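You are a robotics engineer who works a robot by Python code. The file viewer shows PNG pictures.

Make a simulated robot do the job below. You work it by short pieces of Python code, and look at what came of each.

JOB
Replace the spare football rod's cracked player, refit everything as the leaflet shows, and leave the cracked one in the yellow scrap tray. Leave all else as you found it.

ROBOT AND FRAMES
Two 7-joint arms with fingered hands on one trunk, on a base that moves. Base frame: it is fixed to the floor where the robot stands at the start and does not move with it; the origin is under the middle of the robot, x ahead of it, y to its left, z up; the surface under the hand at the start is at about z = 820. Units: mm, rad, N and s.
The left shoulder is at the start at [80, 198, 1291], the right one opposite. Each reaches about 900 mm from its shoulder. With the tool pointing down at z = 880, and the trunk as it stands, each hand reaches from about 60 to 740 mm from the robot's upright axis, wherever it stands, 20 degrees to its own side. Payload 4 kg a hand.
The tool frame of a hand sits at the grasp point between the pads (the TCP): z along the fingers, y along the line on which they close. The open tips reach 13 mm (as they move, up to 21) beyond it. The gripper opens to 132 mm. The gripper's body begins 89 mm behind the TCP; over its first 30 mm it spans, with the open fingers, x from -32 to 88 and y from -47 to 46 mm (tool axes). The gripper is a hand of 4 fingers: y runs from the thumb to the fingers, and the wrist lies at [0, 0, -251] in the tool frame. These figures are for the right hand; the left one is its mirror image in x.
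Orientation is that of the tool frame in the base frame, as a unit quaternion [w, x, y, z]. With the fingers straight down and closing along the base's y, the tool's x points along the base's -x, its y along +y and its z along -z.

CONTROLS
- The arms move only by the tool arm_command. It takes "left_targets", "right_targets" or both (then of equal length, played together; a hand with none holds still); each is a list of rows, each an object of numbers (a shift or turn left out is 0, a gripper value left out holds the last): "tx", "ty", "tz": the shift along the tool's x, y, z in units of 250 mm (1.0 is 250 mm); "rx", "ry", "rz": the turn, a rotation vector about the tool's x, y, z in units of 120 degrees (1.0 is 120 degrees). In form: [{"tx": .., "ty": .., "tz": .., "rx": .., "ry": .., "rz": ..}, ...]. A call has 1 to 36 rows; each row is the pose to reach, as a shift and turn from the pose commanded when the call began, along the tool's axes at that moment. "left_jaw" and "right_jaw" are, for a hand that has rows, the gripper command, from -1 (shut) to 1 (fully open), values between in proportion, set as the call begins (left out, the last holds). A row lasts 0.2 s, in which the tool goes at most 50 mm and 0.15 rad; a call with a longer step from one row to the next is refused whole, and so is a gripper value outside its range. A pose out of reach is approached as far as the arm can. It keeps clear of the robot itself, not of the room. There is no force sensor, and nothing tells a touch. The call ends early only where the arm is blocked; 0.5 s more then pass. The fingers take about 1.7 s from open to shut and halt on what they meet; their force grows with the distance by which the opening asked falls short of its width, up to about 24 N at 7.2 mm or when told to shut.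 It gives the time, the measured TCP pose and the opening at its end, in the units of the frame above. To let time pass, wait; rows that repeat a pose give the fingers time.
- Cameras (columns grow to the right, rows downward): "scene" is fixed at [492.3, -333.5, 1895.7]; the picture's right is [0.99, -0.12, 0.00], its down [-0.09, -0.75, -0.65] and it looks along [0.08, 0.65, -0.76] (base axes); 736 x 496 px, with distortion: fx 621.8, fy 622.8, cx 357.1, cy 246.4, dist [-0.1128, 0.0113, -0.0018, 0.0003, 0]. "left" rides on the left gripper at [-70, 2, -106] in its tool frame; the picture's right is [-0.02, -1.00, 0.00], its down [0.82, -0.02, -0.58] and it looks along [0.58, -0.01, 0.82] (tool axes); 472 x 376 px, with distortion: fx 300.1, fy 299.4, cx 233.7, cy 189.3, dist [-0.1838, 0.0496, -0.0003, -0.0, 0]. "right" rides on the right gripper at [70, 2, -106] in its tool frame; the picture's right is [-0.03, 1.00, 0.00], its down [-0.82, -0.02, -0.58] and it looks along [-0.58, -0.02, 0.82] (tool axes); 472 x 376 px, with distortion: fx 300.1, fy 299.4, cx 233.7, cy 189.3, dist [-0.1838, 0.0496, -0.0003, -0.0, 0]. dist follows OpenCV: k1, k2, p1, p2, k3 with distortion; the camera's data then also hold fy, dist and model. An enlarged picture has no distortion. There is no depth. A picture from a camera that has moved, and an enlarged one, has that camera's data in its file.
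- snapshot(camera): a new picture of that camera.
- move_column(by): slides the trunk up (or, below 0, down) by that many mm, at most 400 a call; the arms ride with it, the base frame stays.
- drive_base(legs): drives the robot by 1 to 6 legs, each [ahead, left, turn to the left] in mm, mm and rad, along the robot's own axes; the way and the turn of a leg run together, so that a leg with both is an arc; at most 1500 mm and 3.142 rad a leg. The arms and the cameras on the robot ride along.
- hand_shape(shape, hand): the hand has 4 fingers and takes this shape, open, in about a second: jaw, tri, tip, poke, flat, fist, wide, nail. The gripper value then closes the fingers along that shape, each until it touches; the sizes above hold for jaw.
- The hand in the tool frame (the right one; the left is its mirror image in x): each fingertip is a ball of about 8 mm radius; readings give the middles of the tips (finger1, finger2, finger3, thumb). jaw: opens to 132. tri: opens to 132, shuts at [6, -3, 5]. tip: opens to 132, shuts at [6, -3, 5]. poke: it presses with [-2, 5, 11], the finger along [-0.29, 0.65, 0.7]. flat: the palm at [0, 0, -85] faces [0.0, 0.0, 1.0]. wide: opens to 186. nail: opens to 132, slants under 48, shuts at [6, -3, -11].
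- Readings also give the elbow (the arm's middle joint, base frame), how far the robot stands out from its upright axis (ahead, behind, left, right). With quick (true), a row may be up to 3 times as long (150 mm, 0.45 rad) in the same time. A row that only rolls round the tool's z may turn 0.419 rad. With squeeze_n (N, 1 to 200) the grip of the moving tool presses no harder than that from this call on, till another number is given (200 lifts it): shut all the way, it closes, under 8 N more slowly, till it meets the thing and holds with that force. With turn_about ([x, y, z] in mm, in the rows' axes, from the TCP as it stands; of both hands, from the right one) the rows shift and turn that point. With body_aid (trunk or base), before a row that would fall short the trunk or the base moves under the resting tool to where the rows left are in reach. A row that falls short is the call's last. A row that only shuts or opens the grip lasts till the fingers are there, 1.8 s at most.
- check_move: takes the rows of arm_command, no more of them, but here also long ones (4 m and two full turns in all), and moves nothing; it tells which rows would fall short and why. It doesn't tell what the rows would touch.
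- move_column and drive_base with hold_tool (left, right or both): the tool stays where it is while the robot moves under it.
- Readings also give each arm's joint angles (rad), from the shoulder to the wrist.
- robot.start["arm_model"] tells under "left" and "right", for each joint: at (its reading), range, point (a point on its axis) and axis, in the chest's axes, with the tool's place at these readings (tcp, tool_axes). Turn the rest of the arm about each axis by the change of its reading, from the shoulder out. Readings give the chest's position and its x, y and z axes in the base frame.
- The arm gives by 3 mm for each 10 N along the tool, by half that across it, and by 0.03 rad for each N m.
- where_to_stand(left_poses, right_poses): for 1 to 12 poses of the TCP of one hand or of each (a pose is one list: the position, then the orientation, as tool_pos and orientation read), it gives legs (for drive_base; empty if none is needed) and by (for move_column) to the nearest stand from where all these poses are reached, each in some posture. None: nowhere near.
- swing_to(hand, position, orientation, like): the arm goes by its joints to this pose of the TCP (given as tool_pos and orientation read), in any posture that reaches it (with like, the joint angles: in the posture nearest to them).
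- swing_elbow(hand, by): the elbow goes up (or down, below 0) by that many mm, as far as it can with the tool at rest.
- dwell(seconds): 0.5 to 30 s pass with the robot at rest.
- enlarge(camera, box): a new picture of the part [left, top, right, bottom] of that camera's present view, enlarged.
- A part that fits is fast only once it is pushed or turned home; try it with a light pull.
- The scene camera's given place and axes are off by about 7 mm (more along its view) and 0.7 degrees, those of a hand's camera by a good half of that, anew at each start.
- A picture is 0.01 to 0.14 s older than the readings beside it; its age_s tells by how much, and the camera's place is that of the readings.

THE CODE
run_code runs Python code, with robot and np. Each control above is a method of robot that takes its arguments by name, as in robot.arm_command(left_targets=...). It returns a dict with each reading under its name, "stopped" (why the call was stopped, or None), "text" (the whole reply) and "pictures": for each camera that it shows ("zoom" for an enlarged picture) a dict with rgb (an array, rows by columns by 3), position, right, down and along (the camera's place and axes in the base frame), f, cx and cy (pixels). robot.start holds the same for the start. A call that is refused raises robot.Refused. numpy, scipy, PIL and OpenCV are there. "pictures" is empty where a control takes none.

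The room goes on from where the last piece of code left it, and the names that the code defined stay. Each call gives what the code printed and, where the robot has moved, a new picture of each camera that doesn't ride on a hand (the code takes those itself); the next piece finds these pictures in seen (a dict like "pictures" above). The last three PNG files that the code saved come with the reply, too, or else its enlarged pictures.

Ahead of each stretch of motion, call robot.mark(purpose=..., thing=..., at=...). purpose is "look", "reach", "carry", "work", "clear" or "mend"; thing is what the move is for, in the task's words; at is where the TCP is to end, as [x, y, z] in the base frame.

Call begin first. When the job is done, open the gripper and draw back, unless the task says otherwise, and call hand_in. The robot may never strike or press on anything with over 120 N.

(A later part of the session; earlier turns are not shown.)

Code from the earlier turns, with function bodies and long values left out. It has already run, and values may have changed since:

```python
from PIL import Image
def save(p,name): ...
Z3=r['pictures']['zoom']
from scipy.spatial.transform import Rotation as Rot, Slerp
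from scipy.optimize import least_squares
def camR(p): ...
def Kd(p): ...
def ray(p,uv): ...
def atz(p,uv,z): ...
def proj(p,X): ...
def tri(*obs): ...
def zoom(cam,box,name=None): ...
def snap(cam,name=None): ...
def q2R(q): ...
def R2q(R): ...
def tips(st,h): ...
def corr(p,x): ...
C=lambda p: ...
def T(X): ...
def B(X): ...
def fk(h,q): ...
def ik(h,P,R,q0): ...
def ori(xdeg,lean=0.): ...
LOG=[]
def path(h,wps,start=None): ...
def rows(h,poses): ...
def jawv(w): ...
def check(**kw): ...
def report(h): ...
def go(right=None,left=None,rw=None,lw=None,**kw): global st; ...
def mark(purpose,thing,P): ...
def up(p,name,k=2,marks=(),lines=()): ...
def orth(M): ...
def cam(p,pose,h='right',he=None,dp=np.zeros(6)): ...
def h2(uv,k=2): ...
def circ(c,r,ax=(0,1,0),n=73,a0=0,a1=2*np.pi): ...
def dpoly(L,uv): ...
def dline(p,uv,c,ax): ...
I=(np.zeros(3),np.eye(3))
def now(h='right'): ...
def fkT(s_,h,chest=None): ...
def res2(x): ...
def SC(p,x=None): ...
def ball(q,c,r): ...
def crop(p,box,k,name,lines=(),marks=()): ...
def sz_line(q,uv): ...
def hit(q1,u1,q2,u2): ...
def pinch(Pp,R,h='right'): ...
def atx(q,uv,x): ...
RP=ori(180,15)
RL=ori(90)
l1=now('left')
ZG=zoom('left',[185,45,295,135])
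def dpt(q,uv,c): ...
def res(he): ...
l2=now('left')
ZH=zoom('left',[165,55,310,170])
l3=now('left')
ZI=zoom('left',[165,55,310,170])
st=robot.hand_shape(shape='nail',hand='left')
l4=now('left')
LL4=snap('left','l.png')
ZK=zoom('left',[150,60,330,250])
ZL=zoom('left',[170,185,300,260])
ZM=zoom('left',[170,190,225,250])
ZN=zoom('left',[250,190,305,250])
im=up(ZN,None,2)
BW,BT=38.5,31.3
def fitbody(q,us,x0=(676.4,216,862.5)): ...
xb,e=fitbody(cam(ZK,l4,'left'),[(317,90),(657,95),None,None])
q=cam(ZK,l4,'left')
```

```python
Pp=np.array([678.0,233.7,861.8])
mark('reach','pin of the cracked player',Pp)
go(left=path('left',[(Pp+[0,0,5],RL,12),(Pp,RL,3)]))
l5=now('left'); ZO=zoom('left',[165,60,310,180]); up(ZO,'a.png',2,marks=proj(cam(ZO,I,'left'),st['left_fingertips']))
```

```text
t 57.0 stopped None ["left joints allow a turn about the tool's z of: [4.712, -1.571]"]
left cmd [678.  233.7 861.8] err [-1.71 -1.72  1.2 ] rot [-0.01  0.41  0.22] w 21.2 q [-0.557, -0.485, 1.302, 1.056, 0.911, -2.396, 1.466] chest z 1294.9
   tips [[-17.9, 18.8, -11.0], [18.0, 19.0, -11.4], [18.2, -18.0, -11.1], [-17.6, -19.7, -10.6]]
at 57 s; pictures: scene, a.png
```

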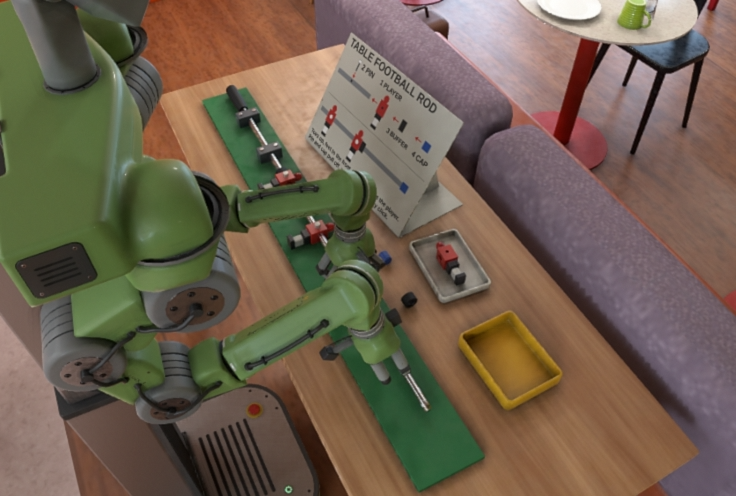

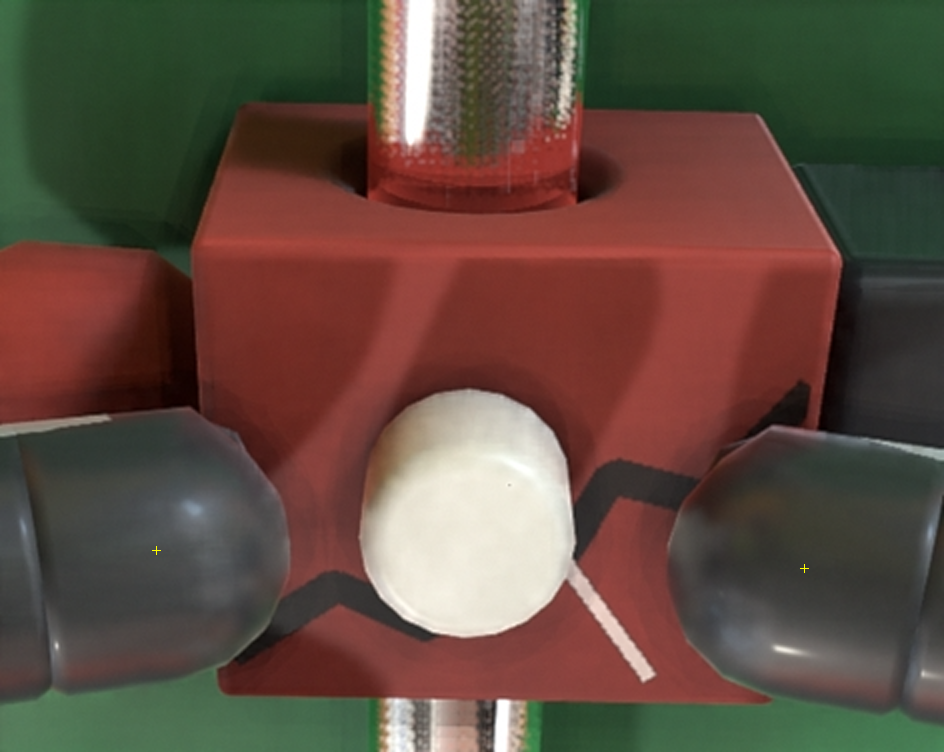

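```python
q=cam(ZO,l5,'left'); xb,e=fitbody(q,[(191,247),(842,255),(773,704),(218,695)]); print(xb,e)
a=atz(q,h2((470,388)),xb[2])+[0,6.5,0]; b=atz(q,h2((467,637)),xb[2]+9)-[0,6.1,0]; print(a,b)
print('tips mid',l5[0]+l5[1]@[-18,0,-10.8], [atz(q,h2(u),l5[0][2]+10.8) for u in [(290,548),(668,562)]])
for c,s_ in LOG[-2:]:
    p,R=fkT(s_,'left'); print(c['left'][0],(p-c['left'][0]+[283.5,231,s_['chest position'][2]]))
```

```text
[675.79 216.58 862.11] [ 1.  -3.  -0.1  2.2 -0.6  1.5 -0.4 -0.6]
[678.35 216.07 862.11] [678.19 216.04 871.11]
tips mid [678.  215.7 872.6] [array([688.89, 215.57, 872.6 ]), array([666.48, 215.86, 872.6 ])]
[678.2 233.3 890. ] [-2.64 -2.74  1.21]
[678.  233.7 861.8] [-3.1  -2.89  2.12]
at 57 s; pictures: none, as the robot has not moved
```

```python
Pp=np.array([678.4,234.0,861.6])
mark('reach','pin of the cracked player',Pp)
go(left=[(Pp,RL)]*3,lw=0)
l6=now('left'); ZP=zoom('left',[165,60,310,180]); up(ZP,'a.png',2,marks=proj(cam(ZP,I,'left'),st['left_fingertips'])); LL6=snap('left','l.png')
```

```text
t 58.5 stopped None ["left joints allow a turn about the tool's z of: [4.712, -1.571]"]
left cmd [678.4 234.  861.6] err [-1.89 -2.    1.1 ] rot [-0.01  0.41  0.22] w 3.7 q [-0.555, -0.485, 1.3, 1.058, 0.909, -2.395, 1.464] chest z 1294.9
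   tips [[-18.0, 12.2, -10.8], [18.1, 4.6, -10.6], [17.9, -4.8, -12.2], [-18.2, -12.3, -10.7]]
at 59 s; pictures: scene, a.png, l.png
```

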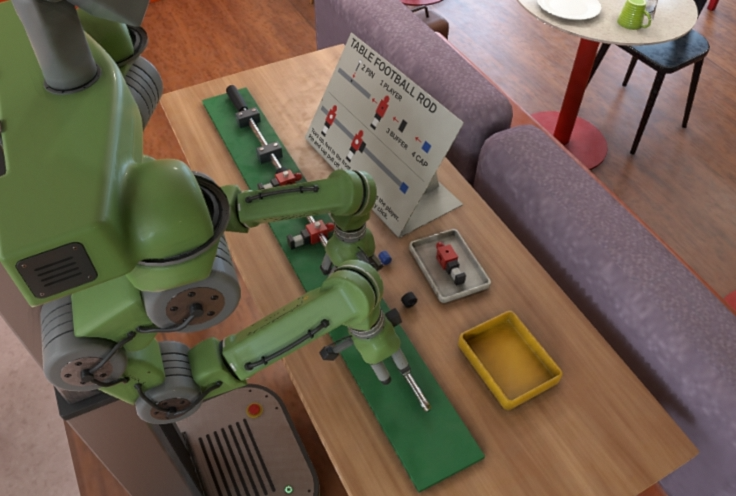

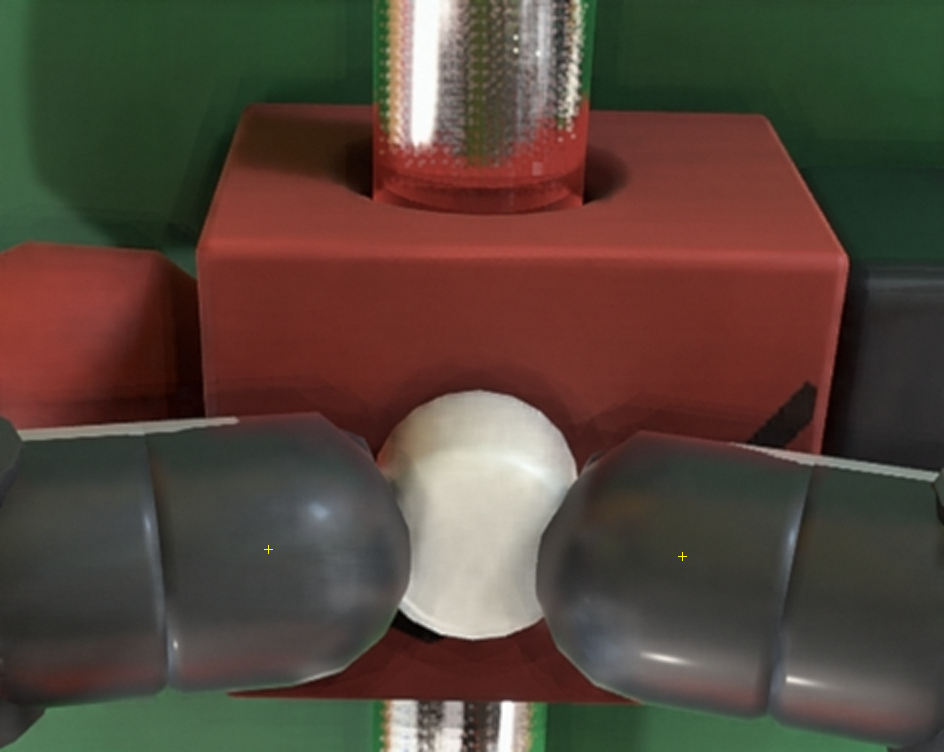

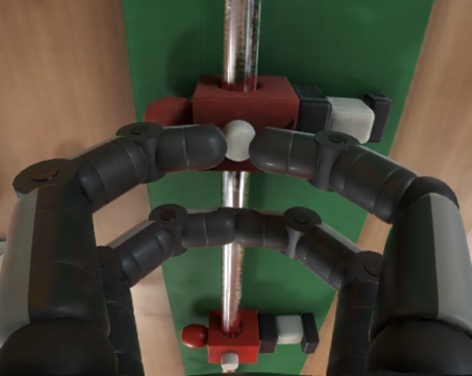

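```python
mark('work','pin of the cracked player',Pp+[0,0,10])
go(left=path('left',[(Pp+[0,0,10],RL,2)]))
l7=now('left'); ZQ=zoom('left',[165,60,310,180]); up(ZQ,'a.png',2,marks=proj(cam(ZQ,I,'left'),st['left_fingertips'])); LL7=snap('left','l.png')
```

```text
t 60.0 stopped None ["left joints allow a turn about the tool's z of: [4.712, -1.571]"]
left cmd [678.4 234.  871.6] err [-1.31 -1.57  0.2 ] rot [0.12 0.22 0.06] w 0.6 q [-0.559, -0.494, 1.337, 1.045, 0.929, -2.424, 1.487] chest z 1294.9
   tips [[-17.8, 9.6, -10.4], [18.1, 4.6, -10.6], [17.9, -4.8, -12.2], [-17.9, -11.1, -10.2]]
at 60 s; pictures: scene, a.png, l.png
```

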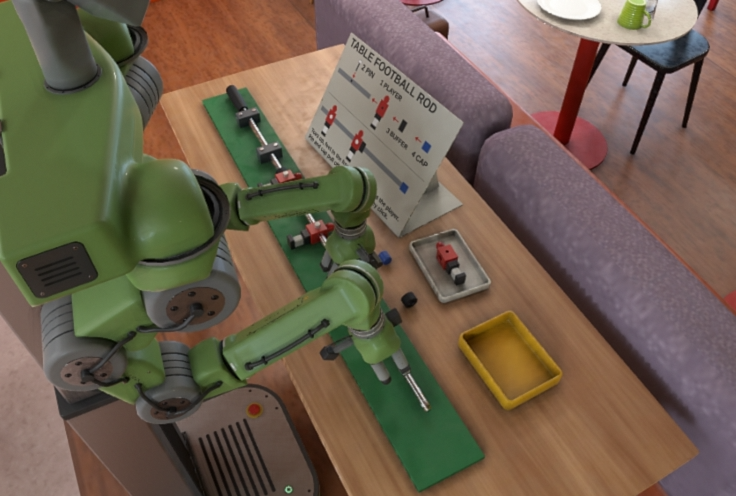

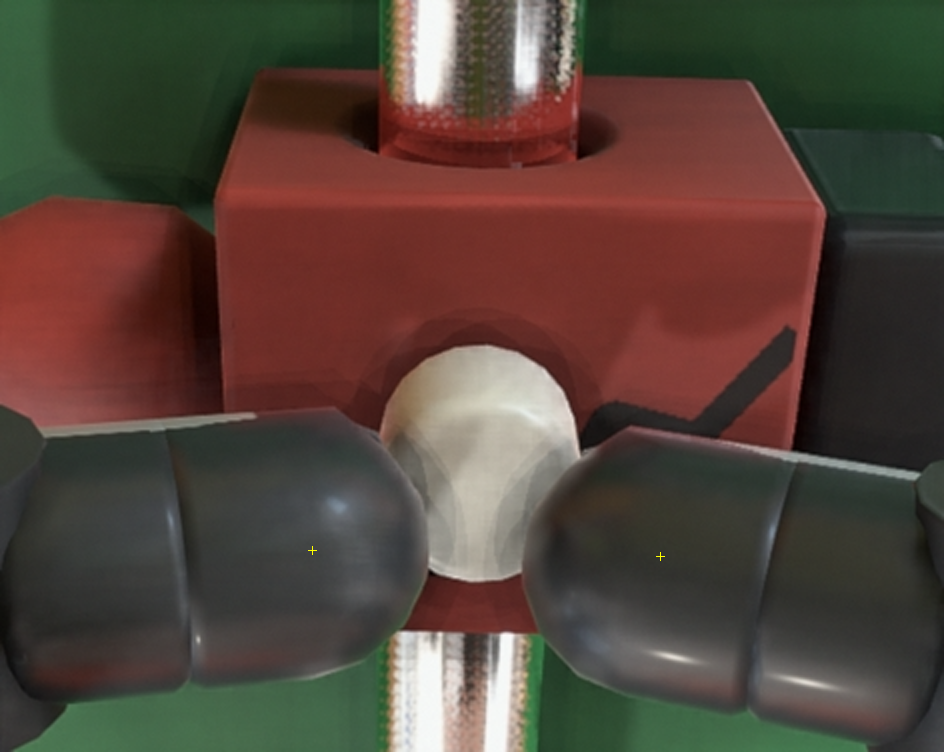

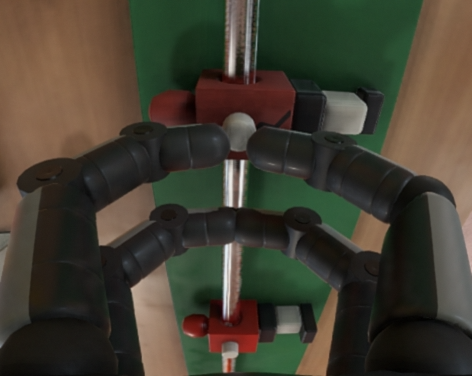

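```python
ZR=zoom('left',[205,95,275,165]); up(ZR,'a.png',2)
q=cam(ZQ,l7,'left'); xb7,e=fitbody(q,[(215,200),(825,210),None,None]); print(xb7,e)
def aty(q,uv,t):
    o,v=ray(q,uv); return o+v*(t-o[1])/v[1]
for nm,Z,l,b,u1,u2 in (('seated',ZO,l5,xb,(470,388),(467,637)),('now',ZQ,l7,xb7,(483,345),(480,581))):
    q=cam(Z,l,'left'); print(nm,aty(q,h2(u1),b[1]-0.5-6.5)[2]-b[2],aty(q,h2(u2),b[1]-0.5+6.1)[2]-b[2],'ball above top',l[0][2]+10.6-b[2])
q=cam(ZH,l2,'left'); b=np.array([676.5,216.1,862.85]); print('first',aty(q,h2((483,328)),b[1]-7)[2]-b[2],aty(q,h2((480,558)),b[1]+5.6)[2]-b[2])
ZS=zoom('scene',[300,225,400,310],'b.png')
```

```text
[675.77 216.68 863.53] [ 0.1 -1.9 -0.1  1.9]
seated -0.028291287631759587 8.933567301217181 ball above top 10.292736250842609
now 1.430743406385659 10.247427519395956 ball above top 18.666731031778795
first -0.863868314684396 8.191345715036846
at 60 s; pictures: a.png, b.png
```

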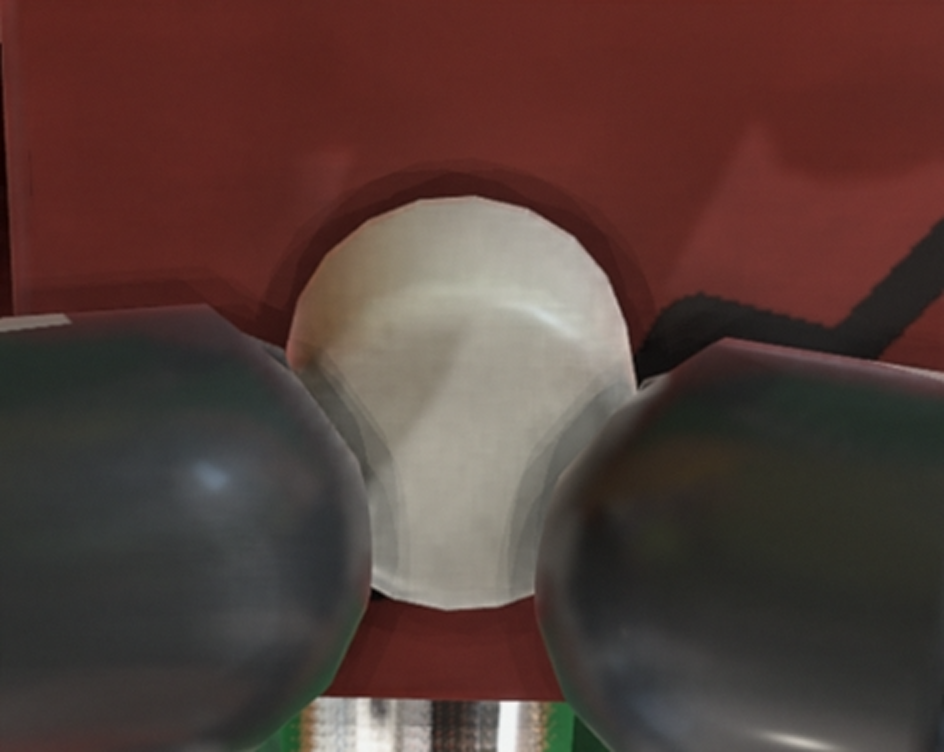

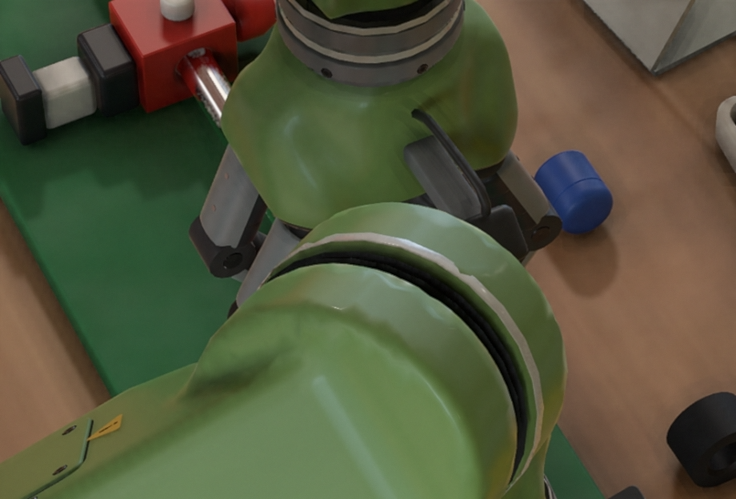

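```python
mark('work','pin of the cracked player',Pp+[0,0,15])
go(left=path('left',[(Pp+[0,0,15],RL,5)]))
l8=now('left'); ZT=zoom('left',[165,60,310,180]); up(ZT,'a.png',2,marks=proj(cam(ZT,I,'left'),st['left_fingertips']))
```

```text
t 60.5 stopped None ["left joints allow a turn about the tool's z of: [4.712, -1.571]"]
left cmd [678.4 234.  876.6] err [-1.12 -2.5  -1.  ] rot [0.12 0.22 0.06] w 0.2 q [-0.557, -0.497, 1.351, 1.038, 0.937, -2.435, 1.496] chest z 1295.4
   tips [[-17.8, 9.6, -10.4], [18.1, 4.6, -10.6], [17.9, -4.8, -12.2], [-17.9, -11.1, -10.2]]
at 61 s; pictures: scene, a.png
```

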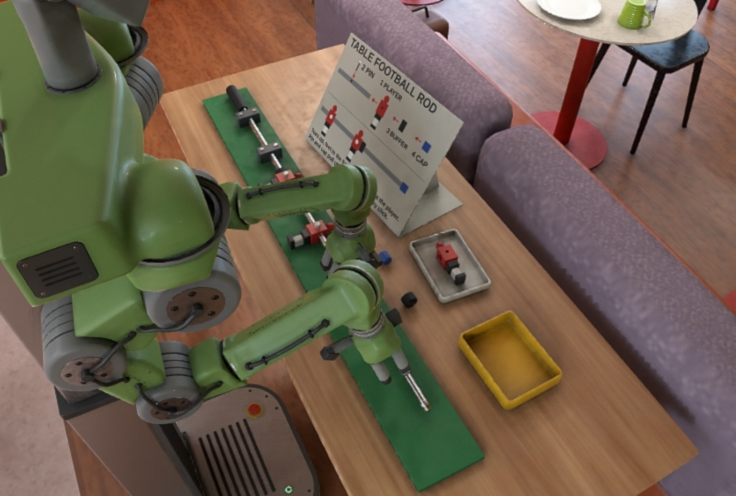

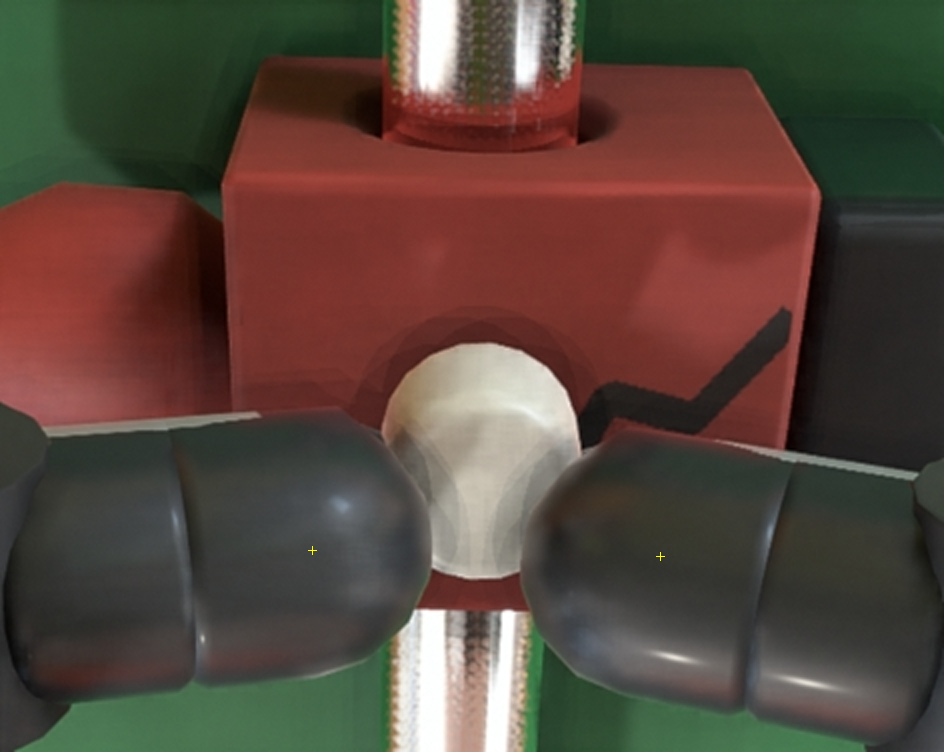

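```python
Pq=np.array([678.4,234.0,863.2])
mark('mend','pin of the cracked player',Pq)
p0=now('left')
go(left=[p0]*4+path('left',[(Pq,RL,5)]),lw=21)
l9=now('left'); ZU=zoom('left',[165,60,310,180]); up(ZU,'a.png',2,marks=proj(cam(ZU,I,'left'),st['left_fingertips']))
```

```text
t 63.3 stopped None ["left joints allow a turn about the tool's z of: [4.712, -1.571]"]
left cmd [678.4 234.  863.2] err [-2.17 -1.89  0.9 ] rot [-0.1   0.35  0.16] w 19.4 q [-0.555, -0.492, 1.311, 1.052, 0.908, -2.393, 1.463] chest z 1296.2
   tips [[-17.7, 17.4, -10.0], [18.0, 17.9, -10.5], [18.0, -17.9, -10.9], [-18.7, -18.0, -9.4]]
at 63 s; pictures: scene, a.png
```

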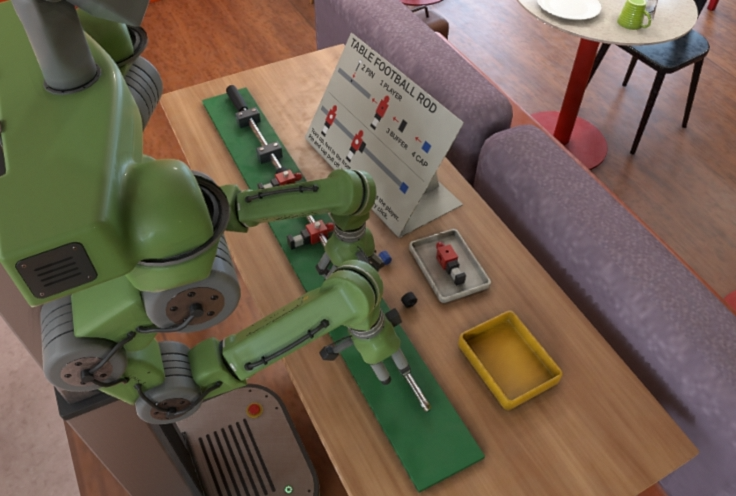

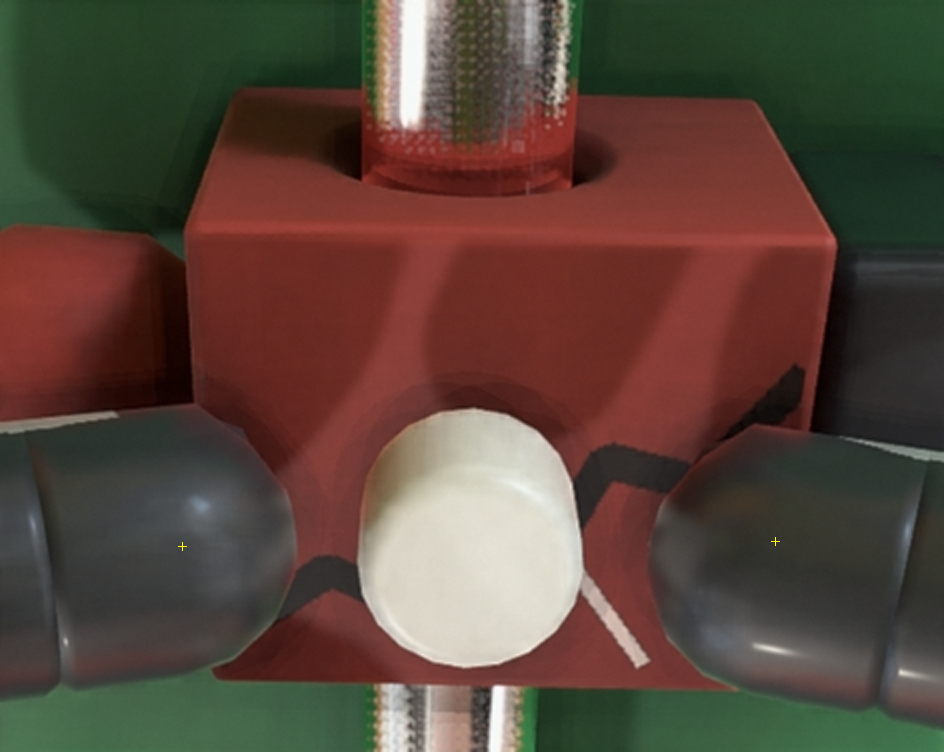

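```python
Pq=np.array([678.5,233.4,863.4])
mark('reach','pin of the cracked player',Pq)
go(left=[(Pq,RL)]*3,lw=0)
l10=now('left'); ZV=zoom('left',[165,60,310,180]); up(ZV,'a.png',2,marks=proj(cam(ZV,I,'left'),st['left_fingertips']))
```

```text
t 64.8 stopped None ["left joints allow a turn about the tool's z of: [4.712, -1.571]"]
left cmd [678.5 233.4 863.4] err [-1.97 -1.62 -0.5 ] rot [-0.1   0.35  0.22] w 4.5 q [-0.557, -0.489, 1.311, 1.049, 0.908, -2.393, 1.464] chest z 1296.1
   tips [[-17.0, 10.3, -11.9], [17.9, 4.8, -13.4], [18.0, -5.0, -11.9], [-17.9, -11.9, -11.9]]
at 65 s; pictures: scene, a.png
```

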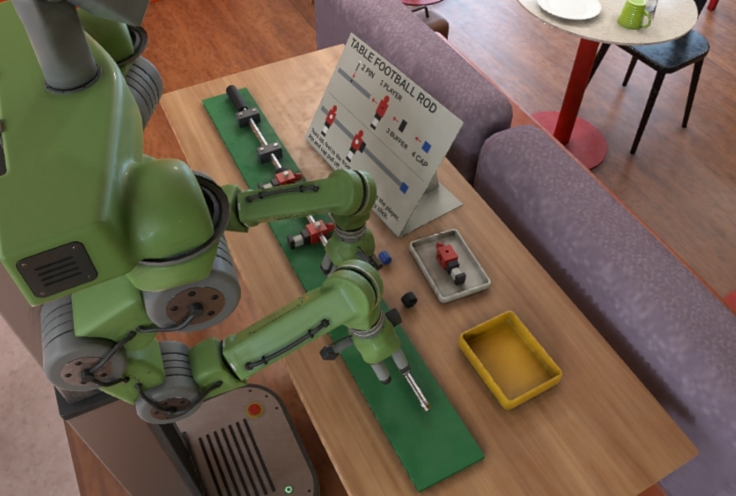

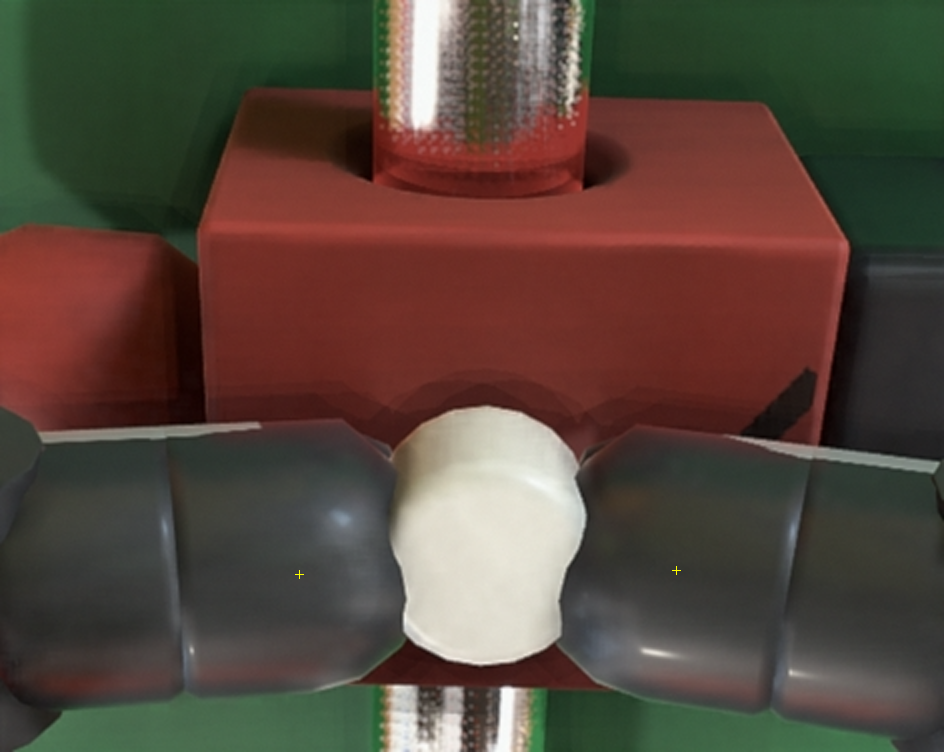

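```python
mark('work','pin of the cracked player',Pq+[0,0,34])
go(left=path('left',[(Pq+[0,0,4],RL,4),(Pq+[0,0,34],RL,6)]))
l11=now('left'); ZW=zoom('left',[165,30,310,180]); up(ZW,'a.png',2); LL11=snap('left','l.png')
```

```text
t 66.5 stopped None ["left joints allow a turn about the tool's z of: [4.712, -1.571]"]
left cmd [678.5 233.4 897.4] err [-1.17 -2.34  2.4 ] rot [-0.13  0.19  0.22] w 2.9 q [-0.553, -0.511, 1.44, 1.011, 1.005, -2.522, 1.559] chest z 1293.0
   tips [[-18.4, 9.8, -11.0], [17.8, 6.2, -12.4], [18.3, -5.7, -12.2], [-16.8, -10.8, -12.3]]
at 67 s; pictures: scene, a.png, l.png
```

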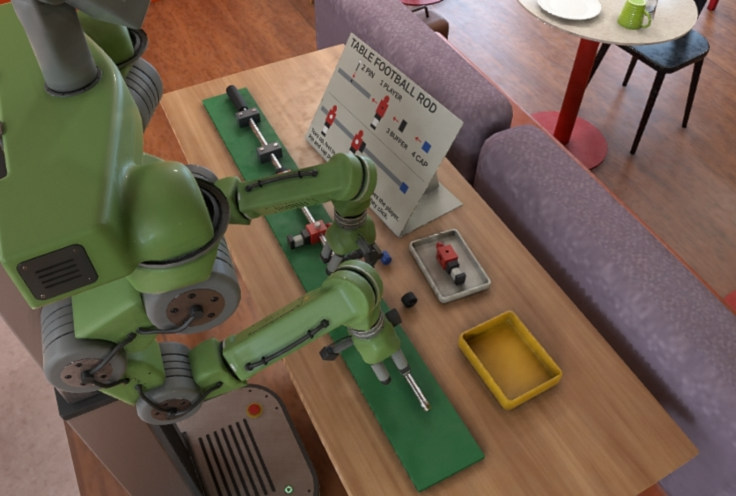

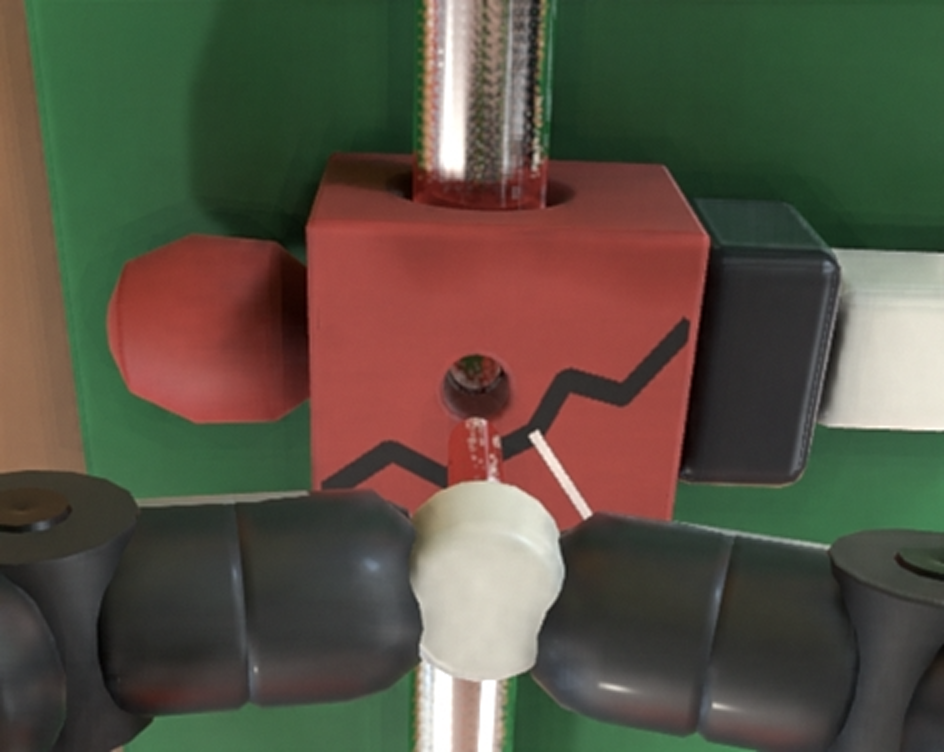

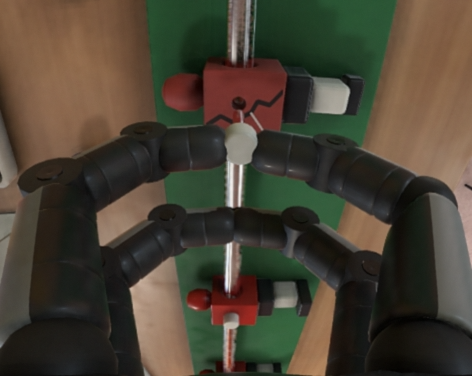

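```python
ZX=zoom('left',[205,85,275,165]); up(ZX,'a.png',2)
q=cam(ZW,l11,'left'); xb11,e=fitbody(q,[(307,229),(709,236),None,None]); print(xb11,e)
print('hole',[atz(q,h2(u),xb11[2]) for u in [(441,387),(514,387),(477,352),(477,421)]])
print('shorts',atz(q,h2((838,262)),xb11[2]-4),atz(cam(ZK,l4,'left'),h2((765,112)),863.49-4))
print('foot',atz(cam(LL11,l11,'left'),(363,78),xb11[2]-16),atz(cam(LL4,l4,'left'),(368,83),863.49-16))
print('body bottom',[atz(q,h2(u),xb11[2]-32) for u in [(329,154),(665,165)]],[atz(cam(ZK,l4,'left'),h2(u),863.49-32) for u in [(336,23),(619,30)]])
```

```text
[675.14 215.34 862.65] [ 0.  -1.3 -0.   1.3]
hole [array([681.24, 214.86, 862.65]), array([673.81, 214.65, 862.65]), array([677.71, 211.19, 862.65]), array([677.44, 218.31, 862.65])]
shorts [642.01 202.48 858.65] [642.48 203.43 859.49]
foot [611.58 202.67 846.65] [611.68 203.01 847.49]
body bottom [array([694.58, 199.2 , 830.65]), array([656.16, 199.26, 830.65])] [array([695.05, 200.84, 831.49]), array([656.51, 200.63, 831.49])]
at 67 s; pictures: a.png
```

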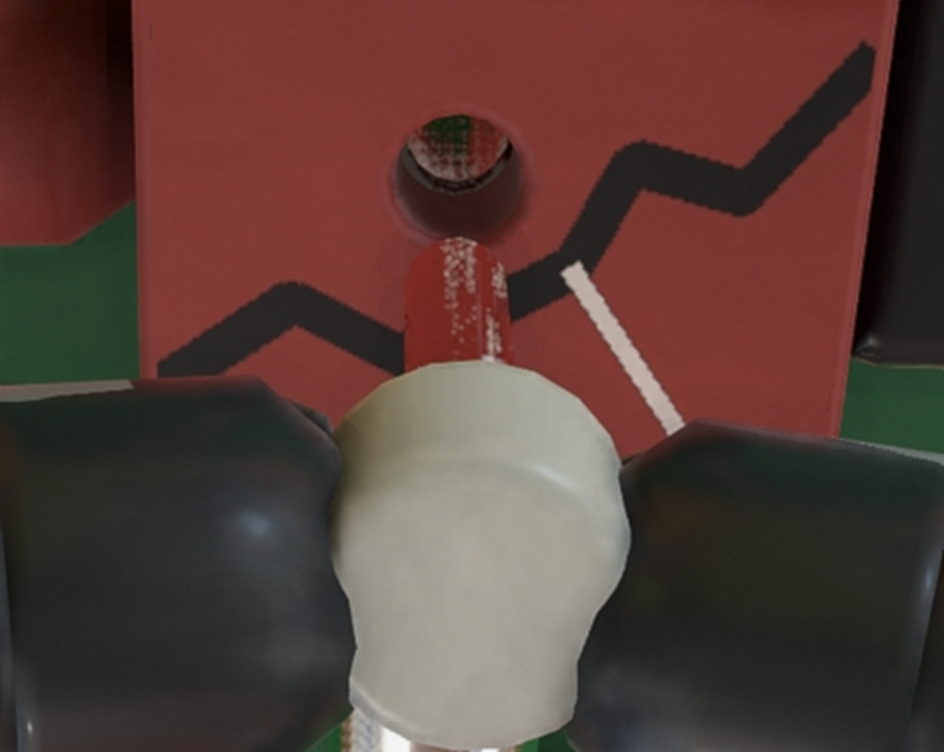

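```python
def grip(mid,R): return np.array(mid,float)-R@np.array([0,0,5.])
Pg=grip((678.7-33.4,213.6,847.8+4.4),RP); print(Pg,Pg+RP@[18,0,5],Pg+RP@[-18,0,5])
pl=path('left',[((678.5,240,922),RL,26),((679,450,925),RL,36)])
pr=[now()]*3+path('right',[(Pg+[0,-20,50],RP,32),(Pg+[0,0,35],RP,25)])
n=max(len(pr),len(pl)); pr+=[pr[-1]]*(n-len(pr)); pl+=[pl[-1]]*(n-len(pl))
check(right=pr,left=pl)
mark('reach','cracked player',Pg+[0,0,35])
go(right=pr,left=pl,rw=46)
c21=now(); R21=snap('right','r.png'); l12=now('left'); LL12=snap('left','l.png'); ZY=zoom('right',[145,0,325,170]); up(ZY,'a.png',2)
```

```text
[644.01 213.6  857.03] [627.91 213.6  847.54] [662.69 213.6  856.86]
every row is in reach
left fingertips at the last pose, as now bent (base frame): [[495.0, 642.0, 938.0], [479.0, 674.0, 939.0], [469.0, 670.0, 939.0], [475.0, 635.0, 939.0]]
right fingertips at the last pose, as now bent (base frame): [[504.0, 444.0, 883.0], [536.0, 456.0, 893.0], [556.0, 404.0, 893.0], [524.0, 392.0, 883.0]]
t 69.7 stopped None ["left joints allow a turn about the tool's z of: [4.189, -1.92]", "right joints allow a turn about the tool's z of: [2.094, -4.538]"]
right cmd [644.01 213.6  892.03] err [-1.    1.05  1.77] rot [-0.11  0.08  0.02] w 44.7 q [-0.698, -0.773, 1.239, 1.546, 2.149, 2.271, 1.389] chest z 1293.4
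   tips [[18.4, 30.6, 6.2], [-17.9, 30.0, 4.8], [-19.0, -31.1, 4.5], [18.0, -31.5, 6.4]]
left cmd [679. 450. 925.] err [-1.22 -2.13  1.6 ] rot [0.03 0.16 0.06] w 2.6 q [0.061, -0.796, 1.583, 1.218, 1.131, -2.679, 1.072] chest z 1293.4
   tips [[-18.4, 9.8, -11.0], [17.8, 6.2, -12.4], [18.3, -5.7, -12.2], [-17.8, -11.6, -10.3]]
at 70 s; pictures: scene, r.png, l.png, a.png
```

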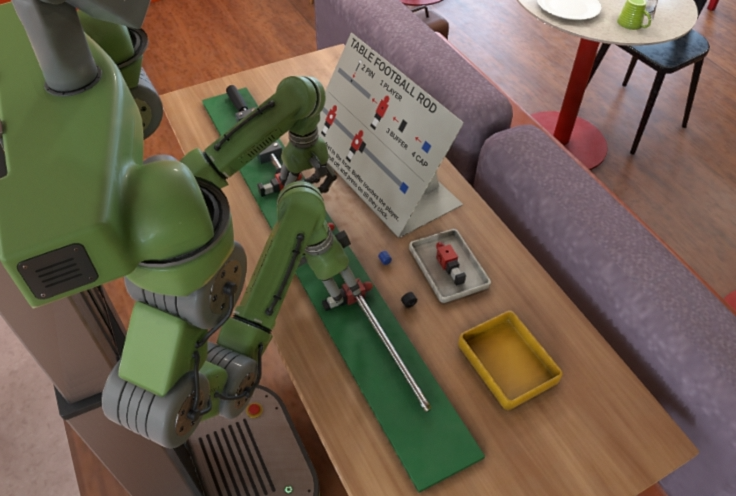

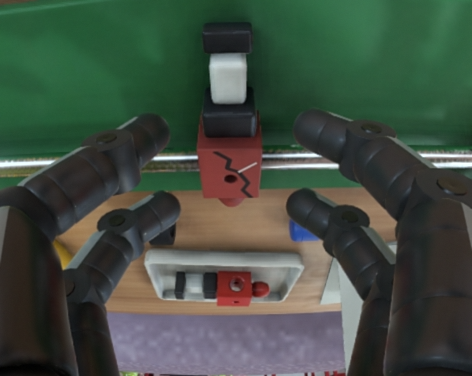

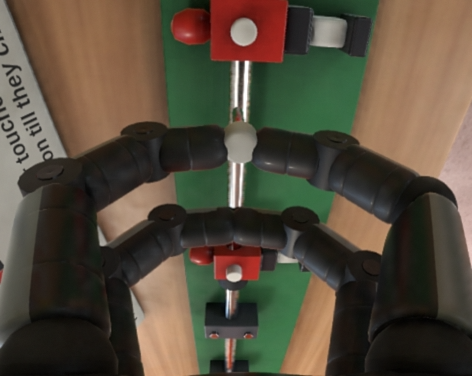

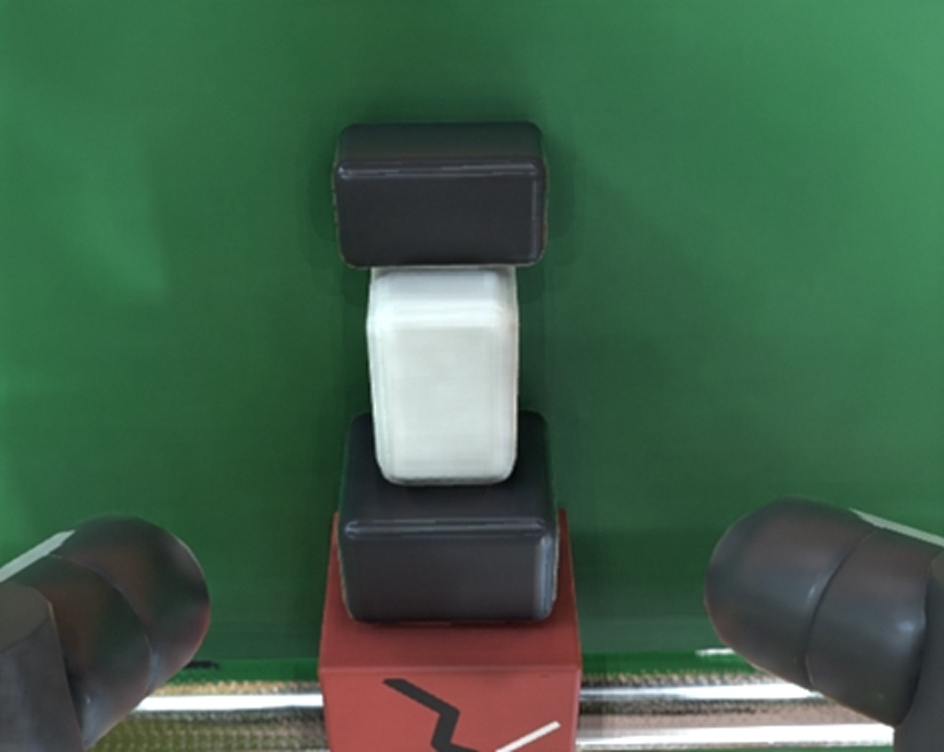

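```python
ZZ=zoom('right',[165,100,300,215]); up(ZZ,'a.png',2); Zn1=zoom('right',[140,235,310,320]); up(Zn1,'b.png',2)
Zpin=zoom('left',[205,85,275,165]); up(Zpin,'c.png',2)
```

```text
at 70 s; pictures: a.png, b.png, c.png
```

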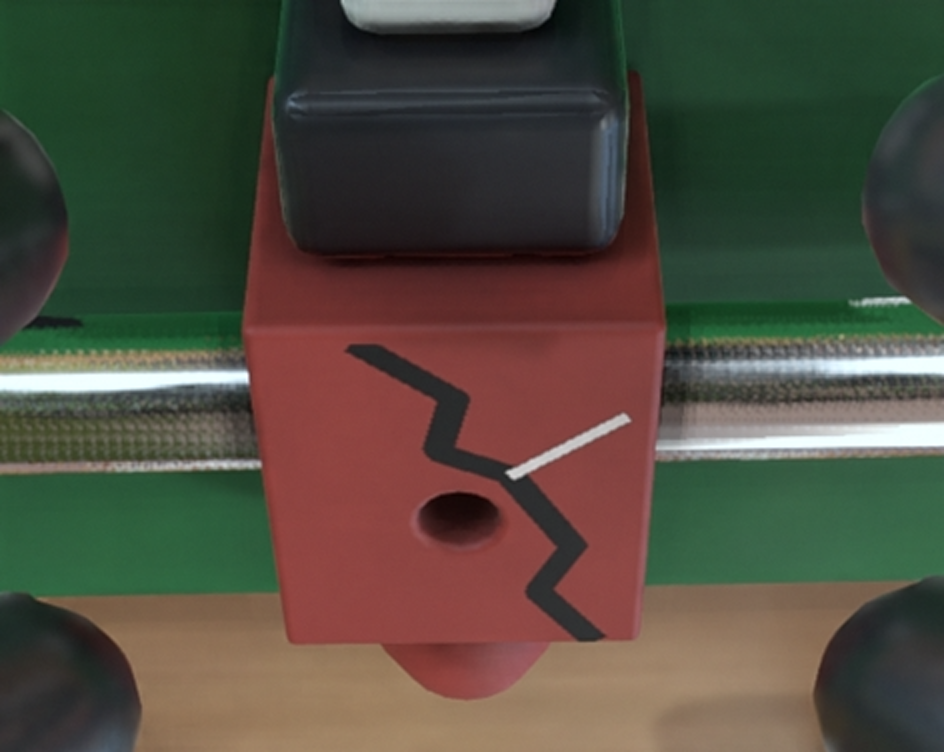

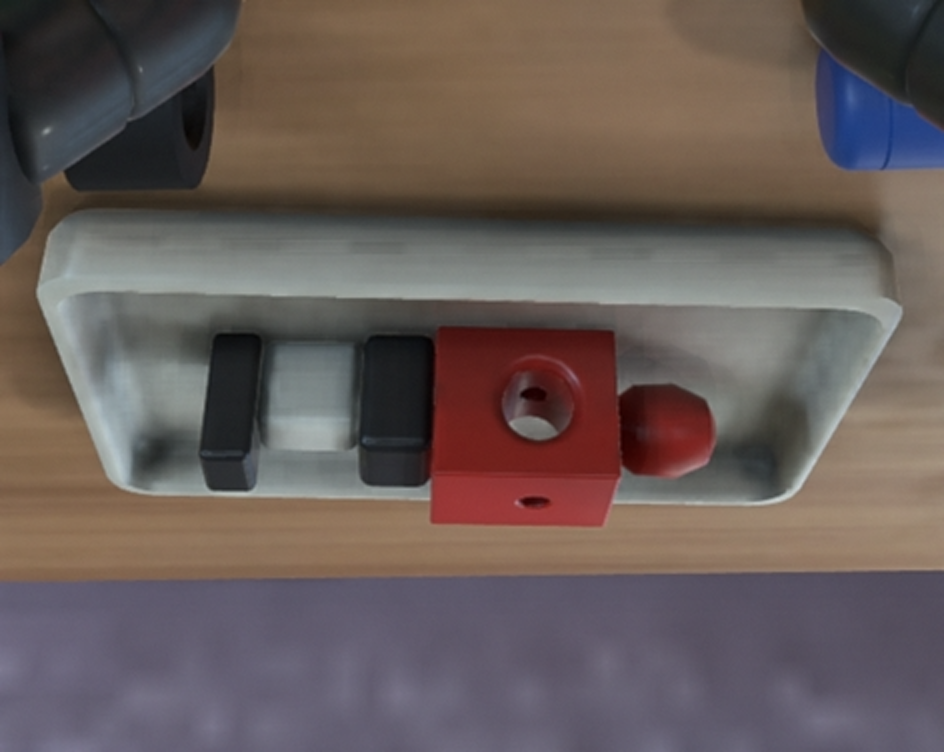

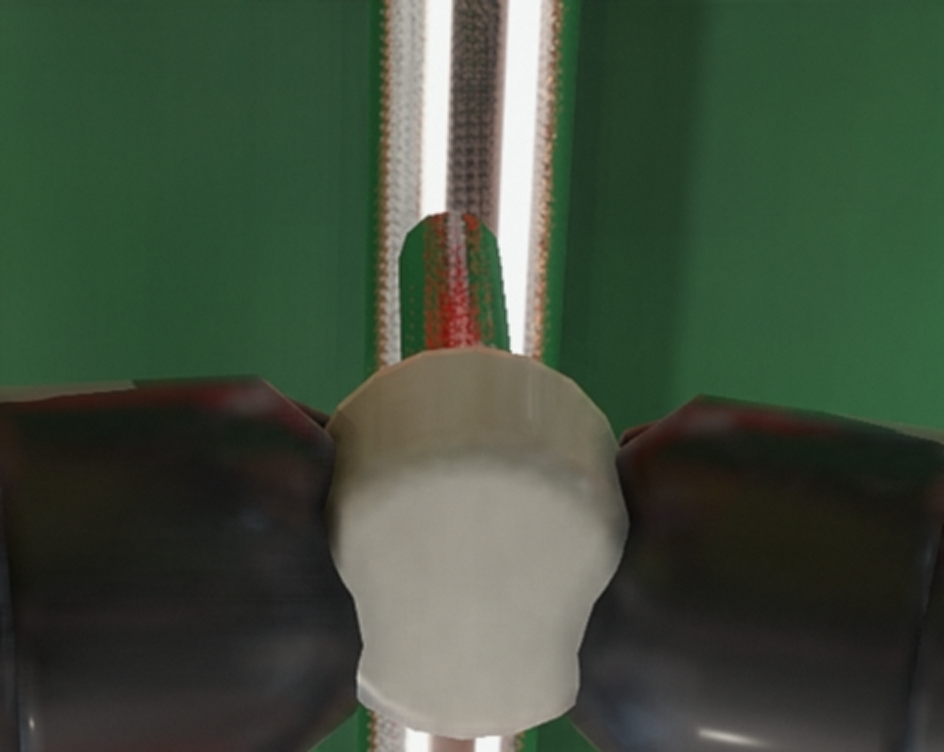

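```python
BH=31.5
def fitbox(obs,x0,free=(0,1,2,3,4,5),dims=None):
    "box pose from corner pixels; corner=(a,b,c) signs along head, handle side, up; origin = centre"
    x0=np.array(x0,float); free=list(free); D=np.array(dims or [BW,BT,BH])/2
    def f(y):
        x=x0.copy(); x[free]=y; R=Rot.from_rotvec(x[3:]).as_matrix()
        return np.concatenate([proj(q,x[:3]+R@(D*c))-h2(u) for q,c,u in obs])
    s=least_squares(f,x0[free],x_scale=np.array([1,1,1,.02,.02,.02])[free]); x=x0.copy(); x[free]=s.x
    print('box',x[:3],'deg',np.degrees(x[3:]),'res',s.fun.round(1)); return x
q=cam(ZZ,c21)
ob=[(q,(-1,-1,1),(243,329)),(q,(-1,1,1),(667,325)),(q,(1,1,1),(640,640)),(q,(1,-1,1),(287,645)),(q,(-1,-1,-1),(270,76)),(q,(-1,1,-1),(638,69))]
xc=fitbox(ob,[676.5,213.5,847.5,0,0,0]); xc3=fitbox(ob,[676.5,213.5,847.5,0,0,0],free=(0,1,2))
print('hole',atz(q,h2((459,521)),xc[2]+BH/2))
q=cam(Zn1,c21)
obn=[(q,(-1,1,1),(431,475)),(q,(1,1,1),(620,477)),(q,(1,-1,1),(604,527)),(q,(-1,-1,1),(430,523)),(q,(-1,1,-1),(439,326)),(q,(1,1,-1),(614,331))]
xn=fitbox(obn,[900,215,838,0,0,1.5],free=(0,1,2,5))
print([T(atz(C(Z3),uv,853)).round(1) for uv in [(277,165),(343,146),(381,207),(314,228),(327,181)]])
```

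```text
box [673.18 211.93 848.94] deg [-0.5   0.42 -0.75] res [ 0.7  0.5 -0.7 -0.5 -1.2  0.6  1.1  0.6 -0.3 -0.9  0.4 -0.1]
box [673.27 212.07 848.93] deg [0. 0. 0.] res [-0.8  0.1 -2.3 -1.7  0.4  1.   2.6  1.1  0.2  0.1  0.5 -0.1]
hole [675.85 211.94 864.69]
box [897.36 208.65 840.03] deg [ 0.    0.   85.12] res [ 0.6 -1.   0.1 -0.1  0.3  0.1 -0.2  0.4 -0.9  0.5  0.1  0.2]
[array([888.5, 236.2, 853. ]), array([920.3, 232.5, 853. ]), array([916.4, 195.3, 853. ]), array([884.2, 198.3, 853. ]), array([903.3, 218.4, 853. ])]
at 70 s; pictures: none, as the robot has not moved
```

```python
Pg=grip((675.9-33.4,212.0,848.9+4.2),RP)
mark('reach','cracked player',Pg)
go(right=path('right',[(Pg+[0,0,7],RP,15),(Pg,RP,7)]))
c22=now(); R22=snap('right','r.png'); Z22=zoom('right',[150,60,320,250]); up(Z22,'a.png',2,marks=proj(cam(Z22,I),st['right_fingertips']))
Zpin2=zoom('left',[205,85,275,165]); up(Zpin2,'c.png',2)
```

```text
t 70.7 stopped None ["right joints allow a turn about the tool's z of: [1.745, -4.538]"]
right cmd [641.21 212.   857.93] err [-0.4   0.16  1.07] rot [-0.22  0.1   0.  ] w 44.7 q [-0.702, -0.744, 1.115, 1.567, 2.222, 2.154, 1.477] chest z 1293.4
   tips [[18.4, 30.6, 6.2], [-17.9, 30.0, 4.8], [-19.0, -31.1, 4.5], [18.0, -31.5, 6.4]]
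at 71 s; pictures: scene, r.png, a.png, c.png
```

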